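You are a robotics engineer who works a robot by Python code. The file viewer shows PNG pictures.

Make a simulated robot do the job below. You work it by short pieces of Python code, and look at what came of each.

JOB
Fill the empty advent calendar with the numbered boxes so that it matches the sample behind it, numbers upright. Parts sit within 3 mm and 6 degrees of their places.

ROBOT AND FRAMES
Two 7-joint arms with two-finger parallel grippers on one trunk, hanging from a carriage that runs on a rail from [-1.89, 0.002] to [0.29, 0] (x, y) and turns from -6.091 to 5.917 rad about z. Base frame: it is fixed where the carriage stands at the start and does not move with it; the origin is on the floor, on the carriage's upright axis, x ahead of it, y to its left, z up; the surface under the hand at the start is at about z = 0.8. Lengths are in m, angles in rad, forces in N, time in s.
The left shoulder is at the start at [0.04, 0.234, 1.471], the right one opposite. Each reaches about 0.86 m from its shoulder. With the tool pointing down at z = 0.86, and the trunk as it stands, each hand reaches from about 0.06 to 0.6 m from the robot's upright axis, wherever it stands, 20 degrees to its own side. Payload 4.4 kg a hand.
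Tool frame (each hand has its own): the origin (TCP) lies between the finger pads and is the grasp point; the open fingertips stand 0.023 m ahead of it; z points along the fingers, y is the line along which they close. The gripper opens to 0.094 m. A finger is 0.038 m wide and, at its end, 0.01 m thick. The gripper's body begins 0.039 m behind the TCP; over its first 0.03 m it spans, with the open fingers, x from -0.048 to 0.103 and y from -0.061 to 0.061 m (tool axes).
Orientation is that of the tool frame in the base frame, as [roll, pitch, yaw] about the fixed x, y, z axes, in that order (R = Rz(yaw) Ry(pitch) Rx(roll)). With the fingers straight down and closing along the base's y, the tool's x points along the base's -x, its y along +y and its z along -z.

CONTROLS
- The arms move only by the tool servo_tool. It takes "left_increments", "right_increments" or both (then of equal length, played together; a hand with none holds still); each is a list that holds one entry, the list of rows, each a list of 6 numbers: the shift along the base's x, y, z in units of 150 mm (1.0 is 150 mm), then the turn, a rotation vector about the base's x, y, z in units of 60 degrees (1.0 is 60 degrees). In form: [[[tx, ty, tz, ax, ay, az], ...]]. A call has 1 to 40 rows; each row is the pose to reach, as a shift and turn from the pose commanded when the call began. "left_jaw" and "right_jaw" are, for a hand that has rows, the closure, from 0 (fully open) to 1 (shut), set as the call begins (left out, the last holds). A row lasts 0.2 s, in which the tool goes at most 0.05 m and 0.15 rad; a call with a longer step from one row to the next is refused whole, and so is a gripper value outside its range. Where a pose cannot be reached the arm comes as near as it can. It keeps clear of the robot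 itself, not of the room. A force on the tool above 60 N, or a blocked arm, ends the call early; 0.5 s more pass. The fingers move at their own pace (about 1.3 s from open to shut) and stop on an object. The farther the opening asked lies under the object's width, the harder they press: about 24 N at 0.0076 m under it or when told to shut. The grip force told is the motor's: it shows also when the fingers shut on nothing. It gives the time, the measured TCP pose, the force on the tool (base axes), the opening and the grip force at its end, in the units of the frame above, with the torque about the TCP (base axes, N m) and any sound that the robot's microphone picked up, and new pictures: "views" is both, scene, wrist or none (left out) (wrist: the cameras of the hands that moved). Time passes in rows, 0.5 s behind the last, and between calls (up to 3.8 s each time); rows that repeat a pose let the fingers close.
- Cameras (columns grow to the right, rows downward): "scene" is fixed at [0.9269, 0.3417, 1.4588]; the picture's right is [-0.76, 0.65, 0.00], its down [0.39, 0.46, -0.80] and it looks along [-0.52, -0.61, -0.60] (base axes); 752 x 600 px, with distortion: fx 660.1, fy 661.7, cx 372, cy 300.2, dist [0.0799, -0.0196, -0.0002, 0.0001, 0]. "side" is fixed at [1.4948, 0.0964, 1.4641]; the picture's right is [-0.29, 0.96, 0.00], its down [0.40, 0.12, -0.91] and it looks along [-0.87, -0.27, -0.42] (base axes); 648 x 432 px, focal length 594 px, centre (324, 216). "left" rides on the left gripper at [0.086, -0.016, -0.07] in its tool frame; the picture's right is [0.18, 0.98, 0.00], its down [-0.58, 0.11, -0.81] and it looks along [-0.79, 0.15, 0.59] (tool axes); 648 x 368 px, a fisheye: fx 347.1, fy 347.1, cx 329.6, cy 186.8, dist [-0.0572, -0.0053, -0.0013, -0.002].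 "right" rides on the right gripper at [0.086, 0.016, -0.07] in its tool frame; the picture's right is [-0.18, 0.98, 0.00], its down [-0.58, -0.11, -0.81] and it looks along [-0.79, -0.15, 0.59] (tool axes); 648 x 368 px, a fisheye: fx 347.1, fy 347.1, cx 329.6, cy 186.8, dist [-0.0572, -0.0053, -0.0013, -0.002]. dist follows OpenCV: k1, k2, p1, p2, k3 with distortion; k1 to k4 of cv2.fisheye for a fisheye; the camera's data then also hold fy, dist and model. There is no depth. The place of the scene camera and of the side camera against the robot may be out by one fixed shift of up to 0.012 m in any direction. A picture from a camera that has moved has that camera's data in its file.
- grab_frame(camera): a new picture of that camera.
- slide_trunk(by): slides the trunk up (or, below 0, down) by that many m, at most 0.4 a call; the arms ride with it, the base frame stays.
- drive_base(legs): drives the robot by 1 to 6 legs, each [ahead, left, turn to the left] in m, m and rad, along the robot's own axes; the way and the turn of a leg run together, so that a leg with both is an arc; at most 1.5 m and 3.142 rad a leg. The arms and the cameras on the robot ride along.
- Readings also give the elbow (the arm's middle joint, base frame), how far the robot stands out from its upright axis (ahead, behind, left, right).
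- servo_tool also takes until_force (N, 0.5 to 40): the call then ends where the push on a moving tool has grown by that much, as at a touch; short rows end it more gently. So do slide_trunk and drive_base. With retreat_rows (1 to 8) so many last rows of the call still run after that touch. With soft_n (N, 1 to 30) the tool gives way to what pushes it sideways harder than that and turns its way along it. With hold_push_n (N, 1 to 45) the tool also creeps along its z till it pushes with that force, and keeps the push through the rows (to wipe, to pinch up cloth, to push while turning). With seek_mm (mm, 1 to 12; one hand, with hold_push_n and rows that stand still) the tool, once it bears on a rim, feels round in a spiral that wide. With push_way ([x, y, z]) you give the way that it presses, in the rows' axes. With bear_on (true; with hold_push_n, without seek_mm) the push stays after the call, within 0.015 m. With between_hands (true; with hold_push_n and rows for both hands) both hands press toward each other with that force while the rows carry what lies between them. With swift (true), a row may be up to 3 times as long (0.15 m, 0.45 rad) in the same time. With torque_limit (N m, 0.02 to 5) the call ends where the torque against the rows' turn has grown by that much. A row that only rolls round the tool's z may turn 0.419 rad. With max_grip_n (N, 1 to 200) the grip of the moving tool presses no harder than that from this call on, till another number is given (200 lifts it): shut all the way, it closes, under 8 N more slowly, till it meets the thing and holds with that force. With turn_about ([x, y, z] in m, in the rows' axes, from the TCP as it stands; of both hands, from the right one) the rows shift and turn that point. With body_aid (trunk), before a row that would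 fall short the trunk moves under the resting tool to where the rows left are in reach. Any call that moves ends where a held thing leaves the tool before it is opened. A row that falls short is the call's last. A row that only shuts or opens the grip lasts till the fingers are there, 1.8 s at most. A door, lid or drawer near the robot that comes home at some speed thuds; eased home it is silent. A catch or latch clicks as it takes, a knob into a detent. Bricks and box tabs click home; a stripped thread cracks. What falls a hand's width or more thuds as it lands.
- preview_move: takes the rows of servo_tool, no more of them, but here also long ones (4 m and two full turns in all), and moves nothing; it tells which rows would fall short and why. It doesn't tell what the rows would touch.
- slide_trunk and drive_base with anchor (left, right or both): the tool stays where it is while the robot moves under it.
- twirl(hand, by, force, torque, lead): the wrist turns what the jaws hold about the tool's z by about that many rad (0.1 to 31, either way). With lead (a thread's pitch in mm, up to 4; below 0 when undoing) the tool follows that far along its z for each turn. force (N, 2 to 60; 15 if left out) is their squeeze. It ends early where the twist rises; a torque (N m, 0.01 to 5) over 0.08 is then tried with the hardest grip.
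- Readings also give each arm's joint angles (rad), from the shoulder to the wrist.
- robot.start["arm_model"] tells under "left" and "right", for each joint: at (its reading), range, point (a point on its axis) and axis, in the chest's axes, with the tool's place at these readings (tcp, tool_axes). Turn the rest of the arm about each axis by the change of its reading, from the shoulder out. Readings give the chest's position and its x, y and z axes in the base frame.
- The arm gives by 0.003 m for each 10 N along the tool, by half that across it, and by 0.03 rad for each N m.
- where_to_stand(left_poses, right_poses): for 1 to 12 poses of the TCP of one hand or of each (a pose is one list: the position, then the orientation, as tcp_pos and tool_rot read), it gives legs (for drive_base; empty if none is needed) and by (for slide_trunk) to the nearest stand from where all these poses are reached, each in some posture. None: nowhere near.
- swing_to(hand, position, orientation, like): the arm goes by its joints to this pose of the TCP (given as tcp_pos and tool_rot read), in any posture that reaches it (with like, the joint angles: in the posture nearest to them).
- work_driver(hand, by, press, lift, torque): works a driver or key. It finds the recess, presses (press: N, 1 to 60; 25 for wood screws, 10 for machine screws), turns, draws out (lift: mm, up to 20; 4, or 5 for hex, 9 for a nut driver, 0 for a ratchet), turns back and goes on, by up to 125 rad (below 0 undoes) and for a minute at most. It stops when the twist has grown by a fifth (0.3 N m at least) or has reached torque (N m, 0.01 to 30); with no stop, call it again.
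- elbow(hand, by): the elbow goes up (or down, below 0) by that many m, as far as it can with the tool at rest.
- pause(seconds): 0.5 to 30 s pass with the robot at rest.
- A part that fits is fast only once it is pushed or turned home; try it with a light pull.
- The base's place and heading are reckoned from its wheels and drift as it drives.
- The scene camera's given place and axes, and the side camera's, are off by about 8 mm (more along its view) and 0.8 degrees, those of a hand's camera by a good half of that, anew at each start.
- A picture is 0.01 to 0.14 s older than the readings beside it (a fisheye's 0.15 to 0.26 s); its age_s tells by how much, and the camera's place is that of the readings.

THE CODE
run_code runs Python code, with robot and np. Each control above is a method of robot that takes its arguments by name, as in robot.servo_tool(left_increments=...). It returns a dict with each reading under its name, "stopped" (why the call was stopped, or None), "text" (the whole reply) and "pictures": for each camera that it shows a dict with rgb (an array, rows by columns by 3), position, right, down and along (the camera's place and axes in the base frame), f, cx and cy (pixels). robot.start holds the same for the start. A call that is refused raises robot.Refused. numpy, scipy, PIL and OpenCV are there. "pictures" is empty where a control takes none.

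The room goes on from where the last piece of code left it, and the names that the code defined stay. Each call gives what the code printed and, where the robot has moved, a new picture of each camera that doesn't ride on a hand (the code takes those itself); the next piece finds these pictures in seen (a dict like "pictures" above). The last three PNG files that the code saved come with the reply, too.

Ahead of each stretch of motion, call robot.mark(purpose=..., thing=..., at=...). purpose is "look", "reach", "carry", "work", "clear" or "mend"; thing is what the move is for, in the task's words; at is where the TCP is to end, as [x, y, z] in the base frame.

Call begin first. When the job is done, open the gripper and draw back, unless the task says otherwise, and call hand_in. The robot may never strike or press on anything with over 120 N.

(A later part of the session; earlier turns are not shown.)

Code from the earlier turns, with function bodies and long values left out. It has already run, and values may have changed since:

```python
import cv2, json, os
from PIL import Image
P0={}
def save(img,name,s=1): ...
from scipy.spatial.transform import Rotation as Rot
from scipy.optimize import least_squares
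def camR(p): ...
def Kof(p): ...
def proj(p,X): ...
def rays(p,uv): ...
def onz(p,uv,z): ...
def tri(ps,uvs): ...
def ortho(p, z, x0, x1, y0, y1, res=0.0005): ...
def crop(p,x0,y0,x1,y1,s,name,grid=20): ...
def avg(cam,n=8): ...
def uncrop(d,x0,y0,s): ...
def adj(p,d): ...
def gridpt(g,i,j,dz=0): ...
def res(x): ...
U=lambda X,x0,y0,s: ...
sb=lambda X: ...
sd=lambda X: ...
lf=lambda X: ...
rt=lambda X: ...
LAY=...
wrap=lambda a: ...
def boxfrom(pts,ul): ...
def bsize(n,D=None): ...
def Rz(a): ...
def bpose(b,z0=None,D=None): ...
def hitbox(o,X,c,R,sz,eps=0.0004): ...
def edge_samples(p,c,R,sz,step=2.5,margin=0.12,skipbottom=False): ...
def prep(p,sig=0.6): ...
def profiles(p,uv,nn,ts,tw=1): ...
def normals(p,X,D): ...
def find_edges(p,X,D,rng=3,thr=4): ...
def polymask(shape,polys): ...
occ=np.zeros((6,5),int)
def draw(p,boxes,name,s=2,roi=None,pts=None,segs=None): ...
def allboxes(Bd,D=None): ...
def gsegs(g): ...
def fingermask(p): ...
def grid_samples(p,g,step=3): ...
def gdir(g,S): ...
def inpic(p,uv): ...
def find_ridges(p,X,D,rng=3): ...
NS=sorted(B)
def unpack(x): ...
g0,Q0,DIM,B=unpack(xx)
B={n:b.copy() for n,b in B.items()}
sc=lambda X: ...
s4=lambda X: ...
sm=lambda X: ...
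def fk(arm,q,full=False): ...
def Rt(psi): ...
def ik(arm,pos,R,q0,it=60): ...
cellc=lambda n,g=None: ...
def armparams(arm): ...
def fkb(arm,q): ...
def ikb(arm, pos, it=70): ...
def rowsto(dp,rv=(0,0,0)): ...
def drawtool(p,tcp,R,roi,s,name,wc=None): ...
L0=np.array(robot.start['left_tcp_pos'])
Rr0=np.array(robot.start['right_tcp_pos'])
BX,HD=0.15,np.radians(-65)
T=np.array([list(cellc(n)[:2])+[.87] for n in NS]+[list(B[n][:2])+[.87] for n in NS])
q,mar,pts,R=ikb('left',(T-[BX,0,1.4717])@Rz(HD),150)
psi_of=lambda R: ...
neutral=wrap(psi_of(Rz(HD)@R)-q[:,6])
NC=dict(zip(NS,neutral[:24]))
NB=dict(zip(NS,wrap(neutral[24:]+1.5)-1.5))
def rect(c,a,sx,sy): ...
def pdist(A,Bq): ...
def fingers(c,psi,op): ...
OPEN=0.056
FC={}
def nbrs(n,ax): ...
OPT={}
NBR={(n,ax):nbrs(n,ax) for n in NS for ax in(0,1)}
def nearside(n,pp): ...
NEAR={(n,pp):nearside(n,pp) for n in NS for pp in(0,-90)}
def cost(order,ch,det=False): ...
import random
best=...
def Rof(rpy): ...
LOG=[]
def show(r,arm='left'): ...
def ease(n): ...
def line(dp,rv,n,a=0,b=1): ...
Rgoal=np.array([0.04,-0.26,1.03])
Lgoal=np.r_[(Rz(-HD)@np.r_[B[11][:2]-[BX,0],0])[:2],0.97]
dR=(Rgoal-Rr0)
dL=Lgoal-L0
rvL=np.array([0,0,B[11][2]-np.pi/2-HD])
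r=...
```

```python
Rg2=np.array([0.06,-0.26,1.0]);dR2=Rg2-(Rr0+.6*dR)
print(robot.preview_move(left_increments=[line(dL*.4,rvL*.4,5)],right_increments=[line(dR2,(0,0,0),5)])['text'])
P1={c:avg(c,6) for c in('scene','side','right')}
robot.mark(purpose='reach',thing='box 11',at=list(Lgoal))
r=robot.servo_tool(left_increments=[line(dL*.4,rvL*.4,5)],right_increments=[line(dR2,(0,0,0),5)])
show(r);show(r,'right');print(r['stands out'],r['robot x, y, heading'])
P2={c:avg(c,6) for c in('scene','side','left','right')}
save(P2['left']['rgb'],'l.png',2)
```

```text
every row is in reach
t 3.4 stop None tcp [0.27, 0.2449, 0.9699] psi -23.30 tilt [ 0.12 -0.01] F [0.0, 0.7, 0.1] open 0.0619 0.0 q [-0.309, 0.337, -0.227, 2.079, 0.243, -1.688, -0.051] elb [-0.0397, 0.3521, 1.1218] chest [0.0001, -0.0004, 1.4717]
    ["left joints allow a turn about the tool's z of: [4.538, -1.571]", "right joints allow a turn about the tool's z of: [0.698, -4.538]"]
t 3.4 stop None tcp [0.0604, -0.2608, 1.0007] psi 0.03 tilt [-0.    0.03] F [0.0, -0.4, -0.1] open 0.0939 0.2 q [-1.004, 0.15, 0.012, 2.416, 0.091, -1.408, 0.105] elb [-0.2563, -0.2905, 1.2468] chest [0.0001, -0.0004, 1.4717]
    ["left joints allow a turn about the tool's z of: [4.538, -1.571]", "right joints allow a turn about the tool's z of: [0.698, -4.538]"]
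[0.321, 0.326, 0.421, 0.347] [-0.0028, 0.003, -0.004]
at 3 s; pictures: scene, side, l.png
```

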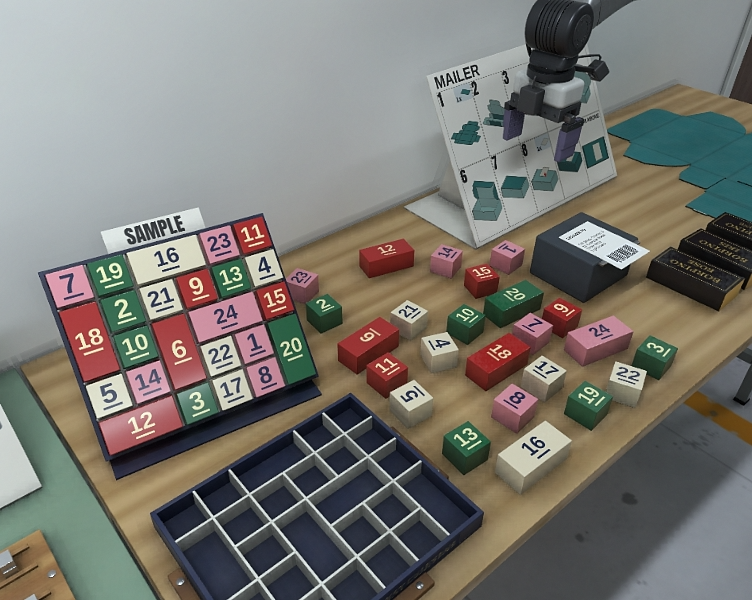

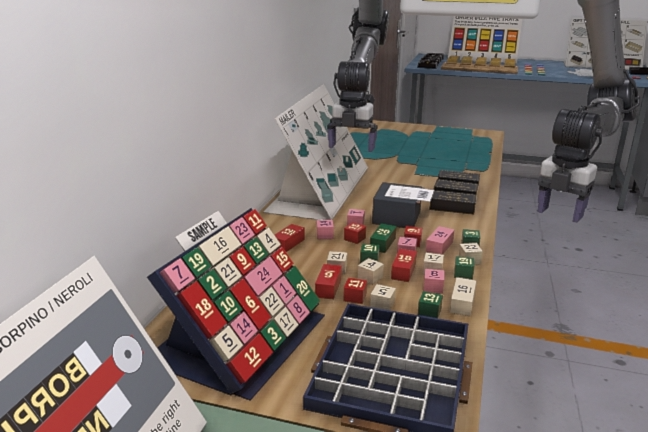

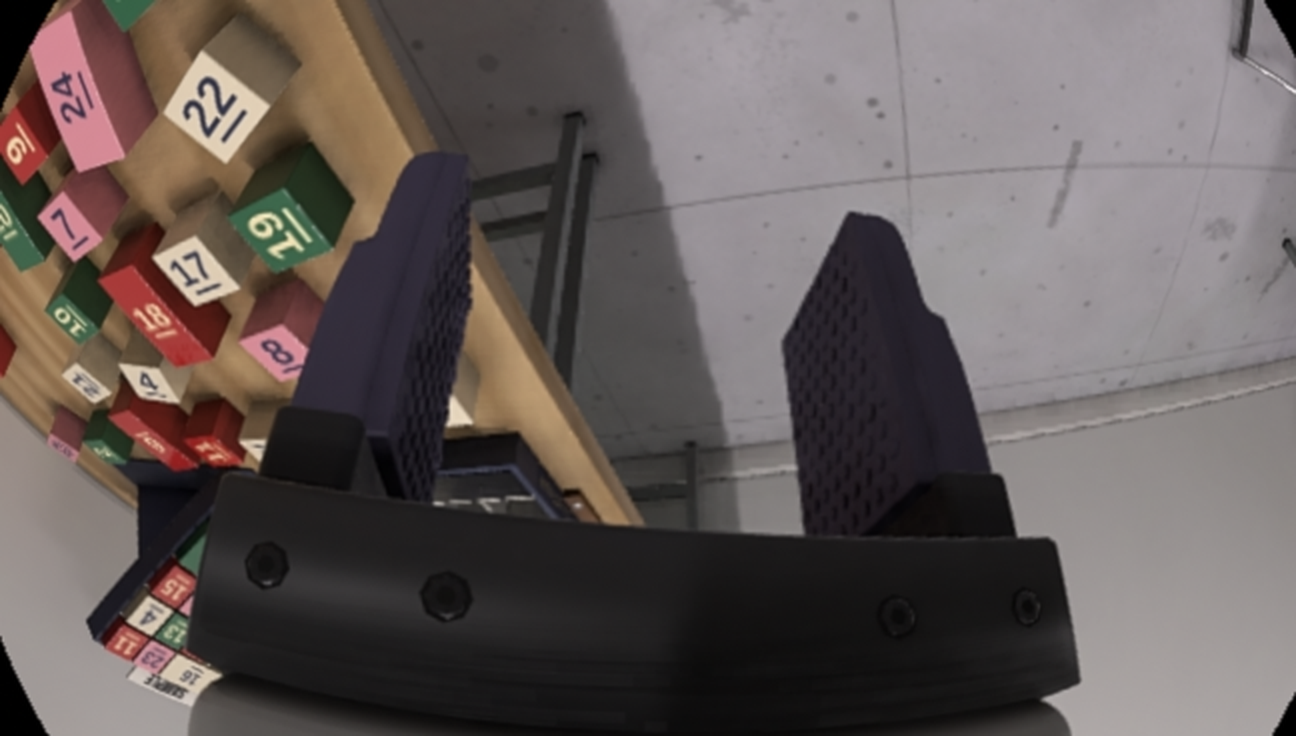

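```python
robot.mark(purpose='reach',thing='box 11',at=[float(B[11][0]),float(B[11][1]),0.97])
r=robot.drive_base(legs=[[0.15,0,0],[0,0,float(HD)]])
show(r);show(r,'right');print(r['stands out'],r['robot x, y, heading'],r['chest axes'])
ST=r
P3={c:avg(c,6) for c in('scene','side','left','right')}
save(P3['left']['rgb'],'l.png',2)
```

```text
t 7.5 stop None tcp [0.4862, -0.1413, 0.9702] psi -88.27 tilt [0.03 0.12] F [0.1, -0.6, 0.7] open 0.0619 0.2 q [-0.307, 0.335, -0.229, 2.079, 0.241, -1.689, -0.051] elb [0.4502, 0.1834, 1.1219] chest [0.1499, 0.0008, 1.4725]
t 7.5 stop None tcp [-0.0603, -0.1645, 1.0007] psi -65.01 tilt [-0.02  0.12] F [-0.5, 0.6, -0.3] open 0.0939 0.2 q [-1.002, 0.15, 0.012, 2.417, 0.093, -1.41, 0.105] elb [-0.2215, 0.1078, 1.2442] chest [0.1499, 0.0008, 1.4725]
[0.321, 0.326, 0.421, 0.348] [0.1496, 0.0008, -1.135] [[0.4227, -0.9063, 0.0], [0.9063, 0.4227, 0.0], [0.0, 0.0, 1.0]]
at 8 s; pictures: scene, side, l.png
```

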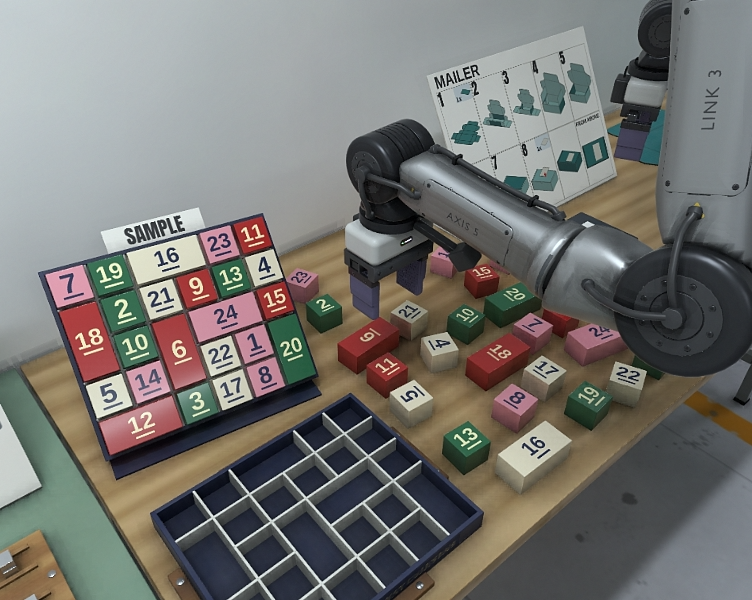

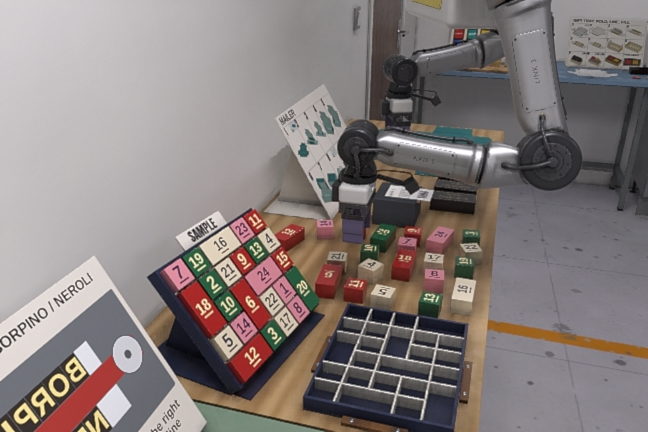

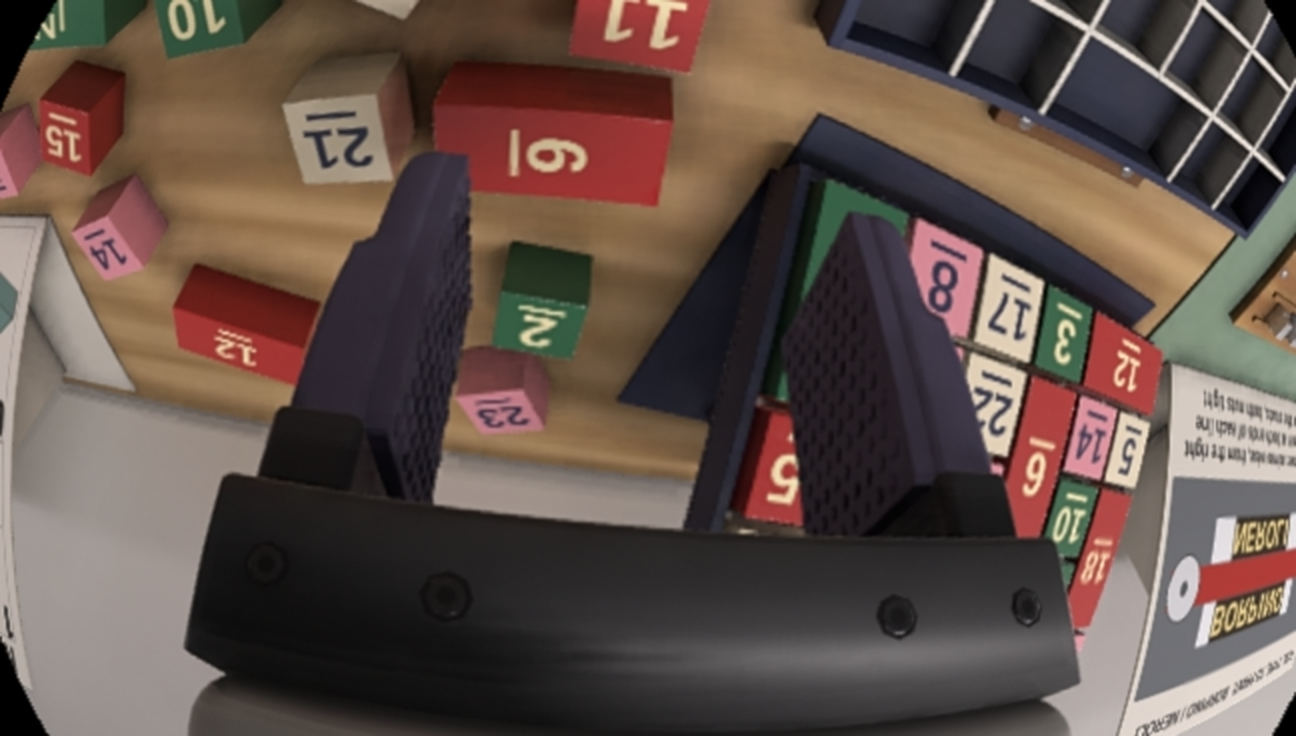

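```python
def grab(n=3):
    p=avg('left',n);p['tcp']=np.array(ST['left_tcp_pos']);p['R']=Rof(ST['left_tool_rot']);p['op']=ST['left_opening'];p['q']=ST['left_joint angles'];return p
P3['left'].update(tcp=np.array(ST['left_tcp_pos']),R=Rof(ST['left_tool_rot']),op=ST['left_opening'])
CMD=dict(p=np.array(ST['left_tcp_pos']),R=Rof(ST['left_tool_rot']))
def servo(poses,**kw):
    """poses: list of (position, R) to command, absolute against my record of the commanded pose"""
    global ST
    rows=[rowsto(np.array(p)-CMD['p'],Rot.from_matrix(R@CMD['R'].T).as_rotvec()) for p,R in poses]
    r=robot.servo_tool(left_increments=[rows],**kw);ST=r
    if r['stopped']:CMD.update(p=np.array(r['left_tcp_pos']),R=Rof(r['left_tool_rot']))
    else:CMD.update(p=np.array(poses[-1][0],float),R=poses[-1][1])
    LOG.append(({k:v for k,v in r.items() if k!='pictures'},dict(CMD)));return r
def straight(p1,R1,n,hold=0):
    rv=Rot.from_matrix(R1@CMD['R'].T).as_rotvec()
    L=[(CMD['p']+s*(np.array(p1)-CMD['p']),Rot.from_rotvec(rv*s).as_matrix()@CMD['R']) for s in ease(n)]
    return L+[L[-1]]*hold
tgt=np.r_[B[11][:2],0.889]
robot.mark(purpose='reach',thing='box 11',at=list(tgt))
r=servo(straight(tgt,Rt(B[11][2]-np.pi/2),4));show(r)
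H1=grab();save(H1['rgb'],'l.png',2)
for p in(P3['left'],H1):print(((p['position']-p['tcp'])@p['R']).round(4),(camR(p)@p['R']).round(4).tolist())
```

```text
t 8.7 stop None tcp [0.4844, -0.143, 0.8872] psi -88.27 tilt [-0.09  0.11] F [0.0, 0.9, -0.3] open 0.0619 0.0 q [-0.29, 0.304, -0.269, 1.815, 0.204, -1.452, -0.08] elb [0.4391, 0.1739, 1.118] chest [0.1499, 0.0007, 1.4725]
    ["left joints allow a turn about the tool's z of: [4.538, -1.571]"]
[ 0.0867 -0.0169 -0.0693] [[0.1831, 0.9831, 0.0011], [-0.5798, 0.1089, -0.8075], [-0.7939, 0.1472, 0.5899]]
[ 0.0873 -0.0174 -0.0708] [[0.1841, 0.9829, -0.0004], [-0.5796, 0.1082, -0.8077], [-0.7938, 0.1489, 0.5896]]
at 9 s; pictures: scene, side, l.png
```

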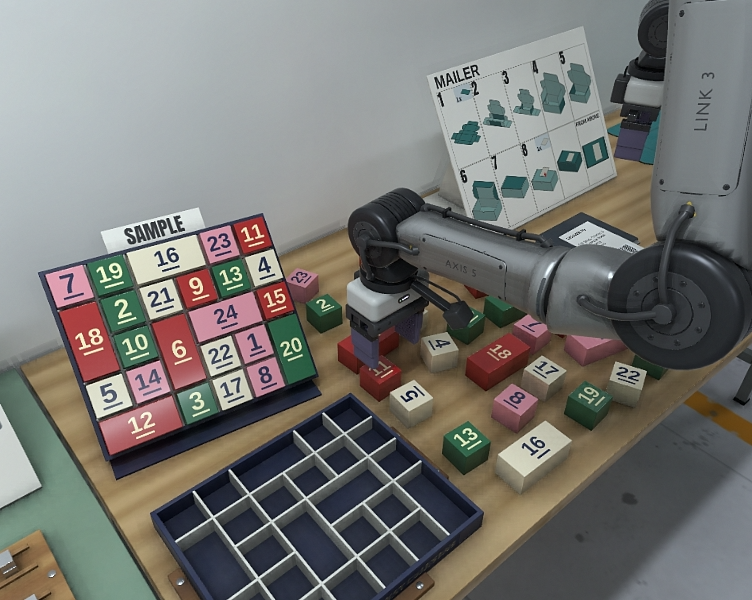

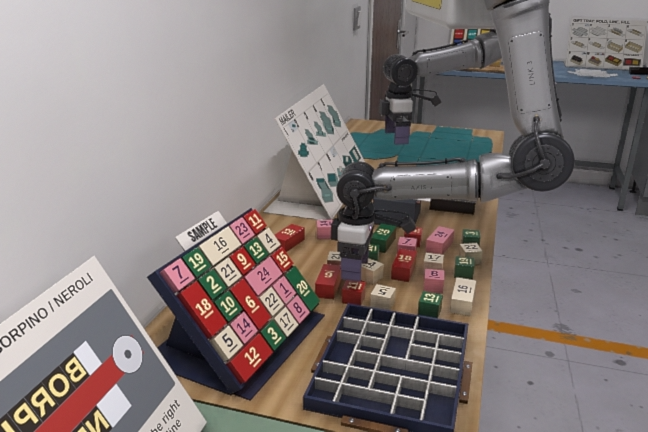

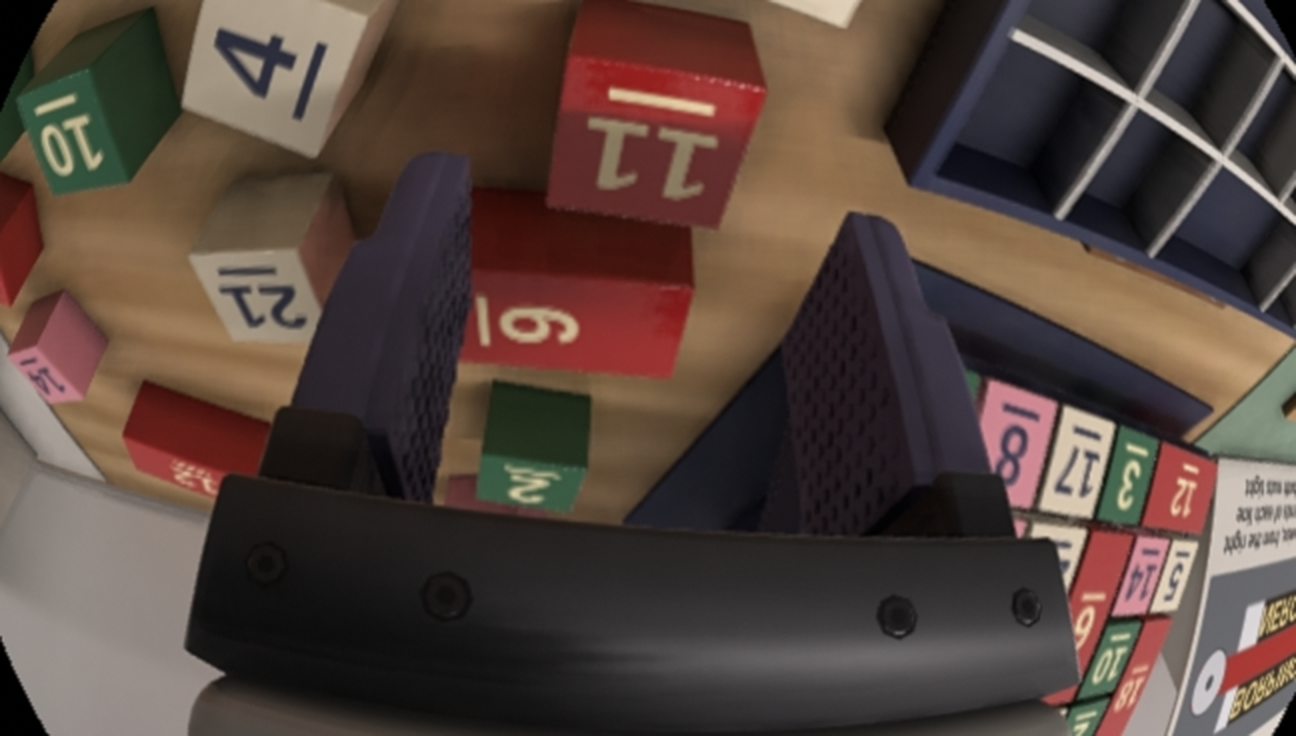

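```python
CP=np.array([0.0865,-0.0165,-0.070]);CR=np.array([[0.1836,0.983,0],[-0.5797,0.1083,-0.8076],[-0.7939,0.1483,0.5897]]);u_,s_,v_=np.linalg.svd(CR);CR=u_@v_
INTR={k:P0['left'][k] for k in('f','fy','cx','cy','dist','model')}
def toolcam(he):
    return adj(dict(INTR,position=CP,right=CR[0],down=CR[1],along=CR[2]),he)
def handcam(p,tcp,R,he):
    t=toolcam(he);q=dict(p);q['position']=tcp+R@t['position'];q['right'],q['down'],q['along']=camR(t)@R.T;return q
def meanpose(p):
    """tool pose from the TCP reading and the picture's camera reading"""
    R2=camR(p).T@CR;R=Rot.from_matrix([p['R'],R2]).mean().as_matrix();return (p['tcp']+p['position']-R@CP)/2,R
def handmask(op,he=np.zeros(6)):
    t=toolcam(he);polys=[[(108,235),(250,252),(530,266),(550,368),(90,368)]]
    for s in(-1,1):
        for (t1,z0,z1) in[(0.011,-0.002,0.024),(0.016,-0.045,0.002)]:
            P=np.array([[x,s*(op/2-0.0008+y),z] for x in(-.0205,0,.0205) for y in(0,t1) for z in np.linspace(z0,z1,4)])
            polys.append(cv2.convexHull(proj(t,P).astype(np.float32)).reshape(-1,2))
    return polymask((368,648),polys)
def measure(p,bx,g,rng=2,step=2,use=None,extra=[]):
    L=[np.zeros((0,9))]
    for i,(cc,R,sz) in enumerate(bx):
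        if use is not None and i not in use:continue
        d=cc-p['position']
        if d@p['along']<0.35*np.linalg.norm(d):continue
        Uu,Dd,ty=edge_samples(p,cc,R,sz,step=step)
        if not len(Uu):continue
        X=cc+(Uu*sz)@R.T;vis=inpic(p,proj(p,X))
        if not vis.any():continue
        Uu,Dd,ty,X=Uu[vis],Dd[vis],ty[vis],X[vis];vis=vis[vis]
        for k,b in enumerate(bx+extra):
            if k!=i:vis&=~hitbox(p['position'],X,*b,eps=-0.001)
        q,nn,ok,st=find_edges(p,X,Dd@R.T,rng);ok&=vis
        L.append(np.c_[np.full(ok.sum(),i),Uu[ok],q[ok],nn[ok],np.where(np.char.startswith(ty[ok],'b'),0.5,1)])
    S=grid_samples(p,g);X=gridpt(g,S[:,0],S[:,1]);d=X-p['position'];vis=(d@p['along']>0.35*np.linalg.norm(d,axis=1))&inpic(p,proj(p,X))
    for b in bx:vis&=~hitbox(p['position'],X,*b,eps=-0.002)
    S=S[vis];X=X[vis]
    if len(S):
        q,nn,ok,st=find_ridges2(p,X,gdir(g,S),rng);Gm=np.c_[S[ok,:2],q[ok],nn[ok]]
    else:Gm=np.zeros((0,6))
    return np.vstack(L),Gm
DW=0.0023
def find_ridges2(p,X,D,rng=2):
    """divider top: middle of its rising and falling edge"""
    uv,nn=normals(p,X,D);side=np.cross(D,[0,0,1.]);hw=np.abs(((proj(p,X+side*DW/2)-uv)*nn).sum(1));hw=np.maximum(hw,0.9)
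    ts=np.arange(-rng-9,rng+9.01,0.25);pr=profiles(p,uv,nn,ts).min(2);gr=np.zeros_like(pr);gr[:,2:-2]=pr[:,4:]-pr[:,:-4]
    cs=np.arange(-rng,rng+.01,.25);ar=np.arange(len(uv))[:,None];ix=lambda t:np.clip(np.round((t-ts[0])/.25).astype(int),4,len(ts)-5)
    sc=np.sqrt(np.maximum(gr[ar,ix(cs[None]-hw[:,None])],0)*np.maximum(-gr[ar,ix(cs[None]+hw[:,None])],0));c=cs[sc.argmax(1)];ee=[]
    for sg in(1,-1):
        k=ix(c-sg*hw)[:,None]+np.arange(-3,4);k=np.clip(k[ar[:,0],(sg*gr[ar,k]).argmax(1)],4,len(ts)-5);idx=k[:,None]+np.arange(-3,4)
        gg=np.maximum(sg*gr[ar,idx]-0.6*(sg*gr[ar[:,0],k])[:,None],0);ee.append((gg*ts[idx]).sum(1)/np.maximum(gg.sum(1),1e-9))
    t=(ee[0]+ee[1])/2;ok=(sc.max(1)>10)&(np.abs(ee[1]-ee[0]-2*hw)<1.5)&inpic(p,uv)
    return uv+t[:,None]*nn,nn,ok,(ee[1]-ee[0])/2/hw
def edgeres(p,E,S,Cc,RR,SZ,g):
    i=E[:,0].astype(int);X=Cc[i]+np.einsum('nij,nj->ni',RR[i],E[:,1:4]*SZ[i])
    return np.r_[((proj(p,X)-E[:,4:6])*E[:,6:8]).sum(1)*E[:,8],((proj(p,gridpt(g,S[:,0],S[:,1]))-S[:,2:4])*S[:,4:6]).sum(1)]
def rob(r,s=0.4):r=r/s;return np.sign(r)*np.sqrt(np.log1p(r*r))
def pnp(p,bx,g,rngs=(8,5,3,2),sp=.004,sr=.01,**kw):
    prep(p);d=np.zeros(6);A=[np.array([b[k] for b in bx]) for k in range(3)]
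    for rng in rngs:
        E,S=measure(adj(p,d),bx,g,rng,step=3,**kw)
        f=lambda d:np.r_[rob(edgeres(adj(p,d),E,S,*A,g),max(0.4,rng/4)),d[:3]/sp,d[3:]/sr]
        d=least_squares(f,d,x_scale=[.001]*3+[.005]*3,max_nfev=20).x
    r=edgeres(adj(p,d),E,S,*A,g);return adj(p,d),d,np.median(np.abs(r)),len(r)
P0['left'].update(tcp=L0,R=Rof(robot.start['left_tool_rot']),op=.094)
P2['left'].update(tcp=np.array([0.27,0.2449,0.9699]),op=.0619);P2['left']['R']=camR(P2['left']).T@CR
HP=[P0['left'],P2['left'],P3['left'],H1];HQ=[]
SAMPLEBOX=(np.array([0.6755,-0.299,0.905]),Rz(np.radians(-10.1))@Rot.from_euler('x',-52,degrees=True).as_matrix(),np.array([.275,.23,.036]))
for p in HP:
    p['mask']=handmask(p['op']);tcp,R=meanpose(p);prep(p);q,d,m,n=pnp(handcam(p,tcp,R,np.zeros(6)),allboxes(B),g0);HQ.append(q)
    print((d[:3]*1e3).round(1),np.degrees(d[3:]).round(2),round(m,2),n)
def fingsegs(tcp,R,op):
    out=[]
    for s in(-1,1):
        P=tcp+np.array([[.019,s*op/2,-.03],[.019,s*op/2,.023],[-.019,s*op/2,.023],[-.019,s*op/2,-.03]])@R.T;out+=list(zip(P[:-1],P[1:]))
        P=tcp+np.array([[.019,s*op/2,.023],[.019,s*(op/2+.01),.023]])@R.T;out+=list(zip(P[:-1],P[1:]))
    return out
draw(HQ[3],allboxes(B),'o1.png',2.4,segs=gsegs(g0))
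t=toolcam(np.zeros(6));t['rgb']=np.clip((H1['rgb']/255.)**.6*255,0,255).astype(np.uint8);draw(t,[],'o2.png',4,(130,40,520,280),segs=fingsegs(np.zeros(3),np.eye(3),.0619))
draw(HQ[1],allboxes(B),'o3.png',2.4,segs=gsegs(g0))
```

```text
[ 1.4  0.6 -1.6] [ 0.04 -0.2   0.28] 0.1 358
[ 1.7 -3.1 -0.8] [ 0.06 -0.33  0.66] 0.26 836
[ 4.1 -0.6 -2.3] [-0.26 -0.09  0.7 ] 0.15 835
[ 4.  -3.1 -2.5] [-0.34 -0.08  0.25] 0.21 959
at 9 s; pictures: o1.png, o2.png, o3.png
```

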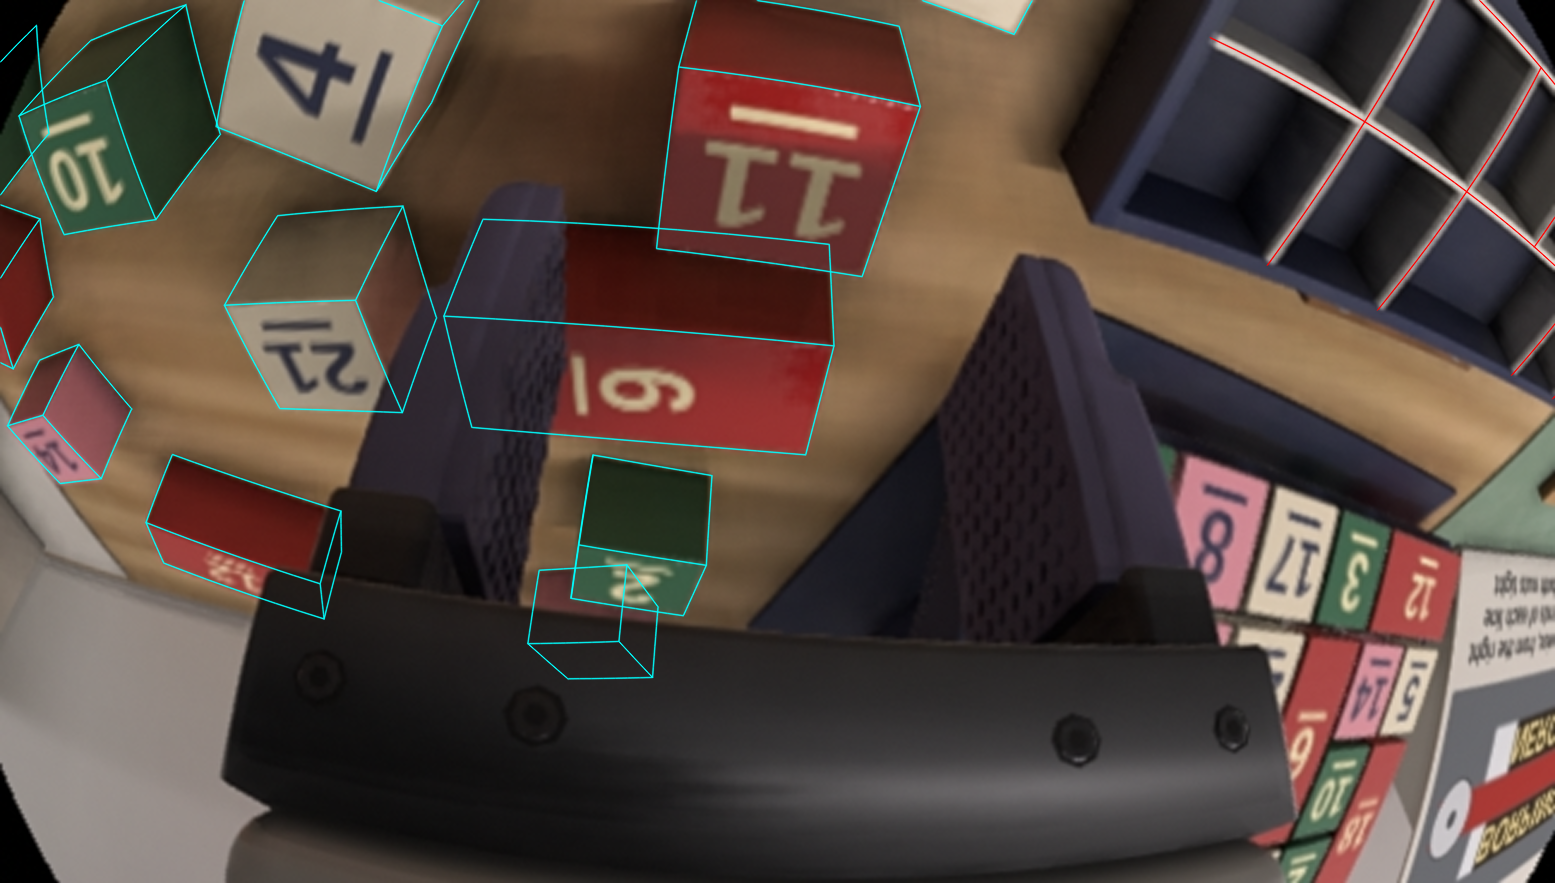

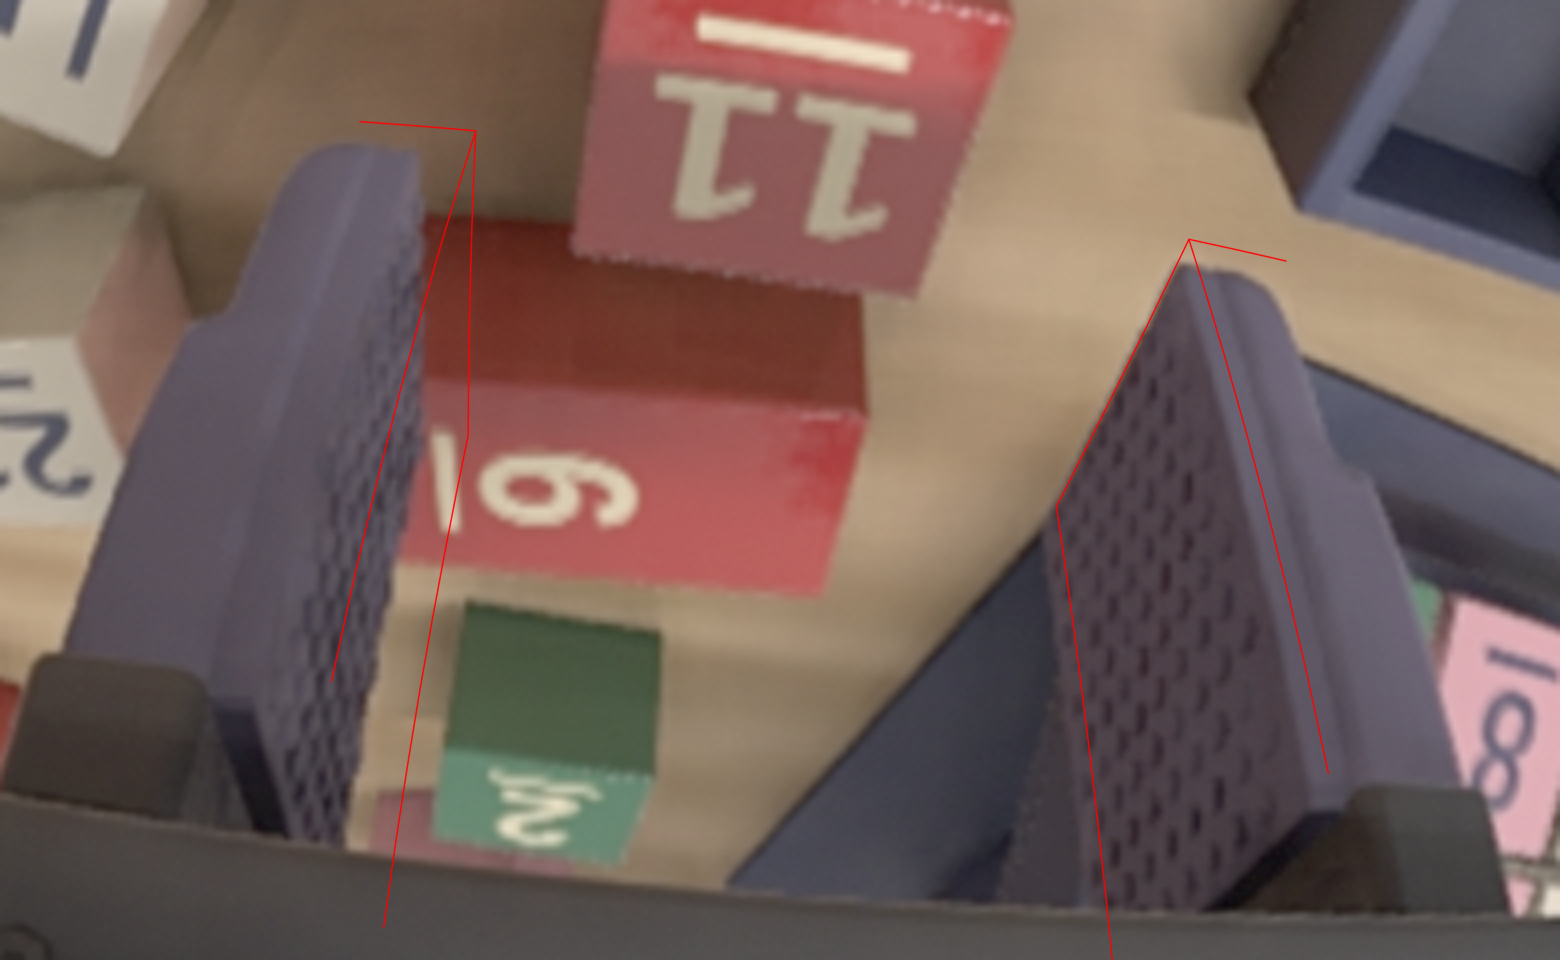

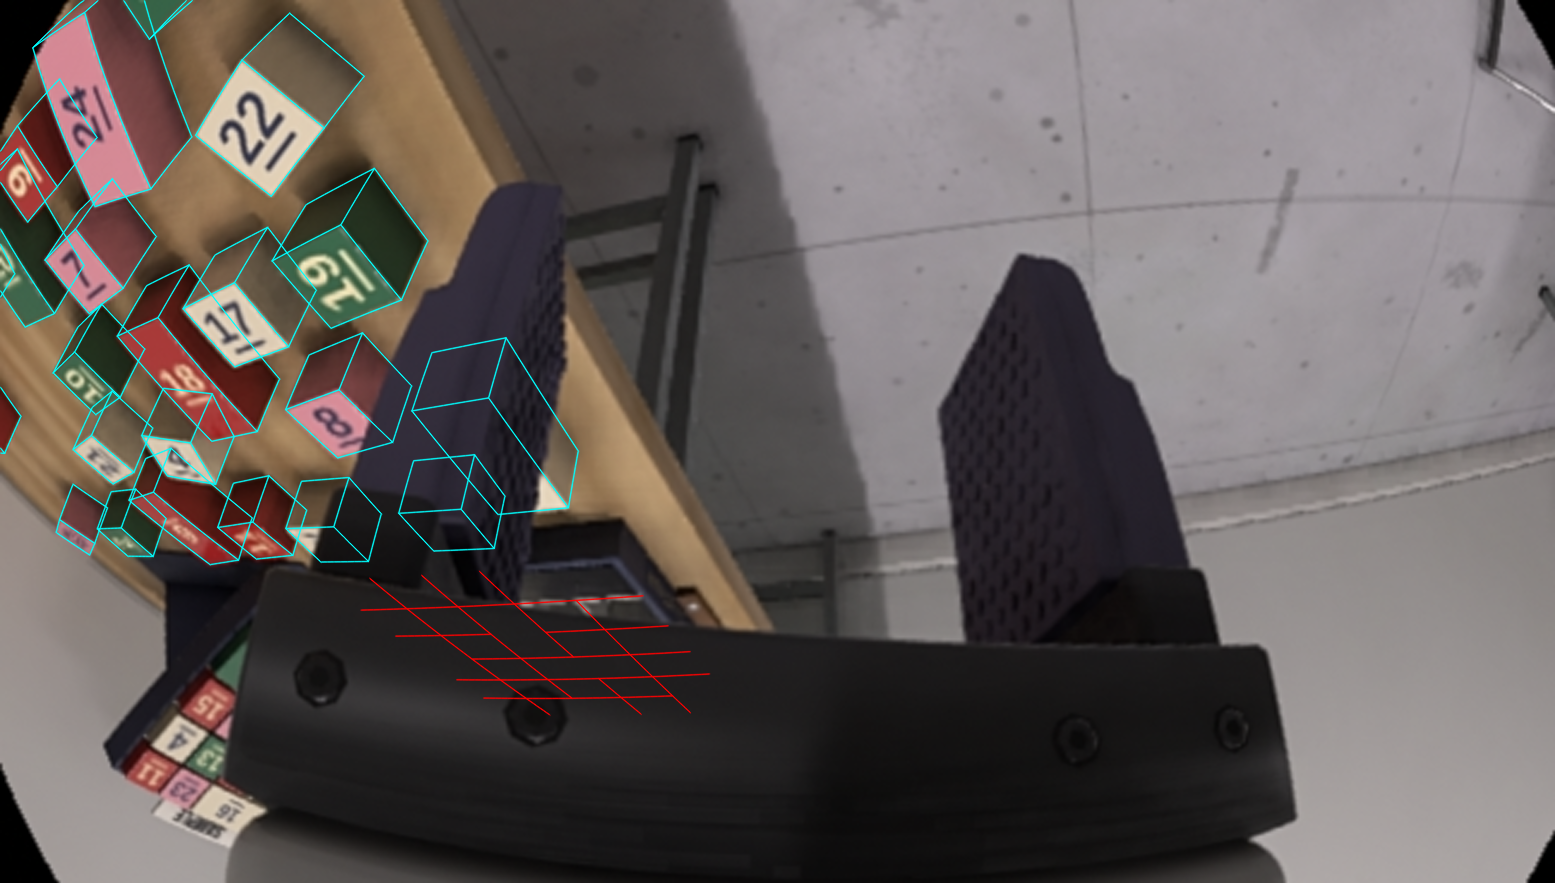

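```python
gam=lambda im,g=.55:np.clip((im/255.)**g*255,0,255).astype(np.uint8)
def tiles(L,name,s=8,grid=10):
    out=[]
    for im,(x0,y0,x1,y1) in L:
        crop(gam(im),x0,y0,x1,y1,s,'_t.png',grid);out.append(np.array(Image.open('_t.png')))
    os.remove('_t.png');Image.fromarray(np.hstack(out)).save(name)
tiles([(P2['left']['rgb'],(180,65,260,200)),(P2['left']['rgb'],(380,95,480,230))],'f1.png')
tiles([(P0['left']['rgb'],(135,65,215,200)),(P0['left']['rgb'],(415,100,515,235))],'f2.png')
tiles([(P2['left']['rgb'],(113,262,153,312)),(P2['left']['rgb'],(203,272,243,322)),(P2['left']['rgb'],(428,282,468,332)),(P2['left']['rgb'],(493,282,533,332))],'f3.png')
```

```text
at 9 s; pictures: f1.png, f2.png, f3.png
```

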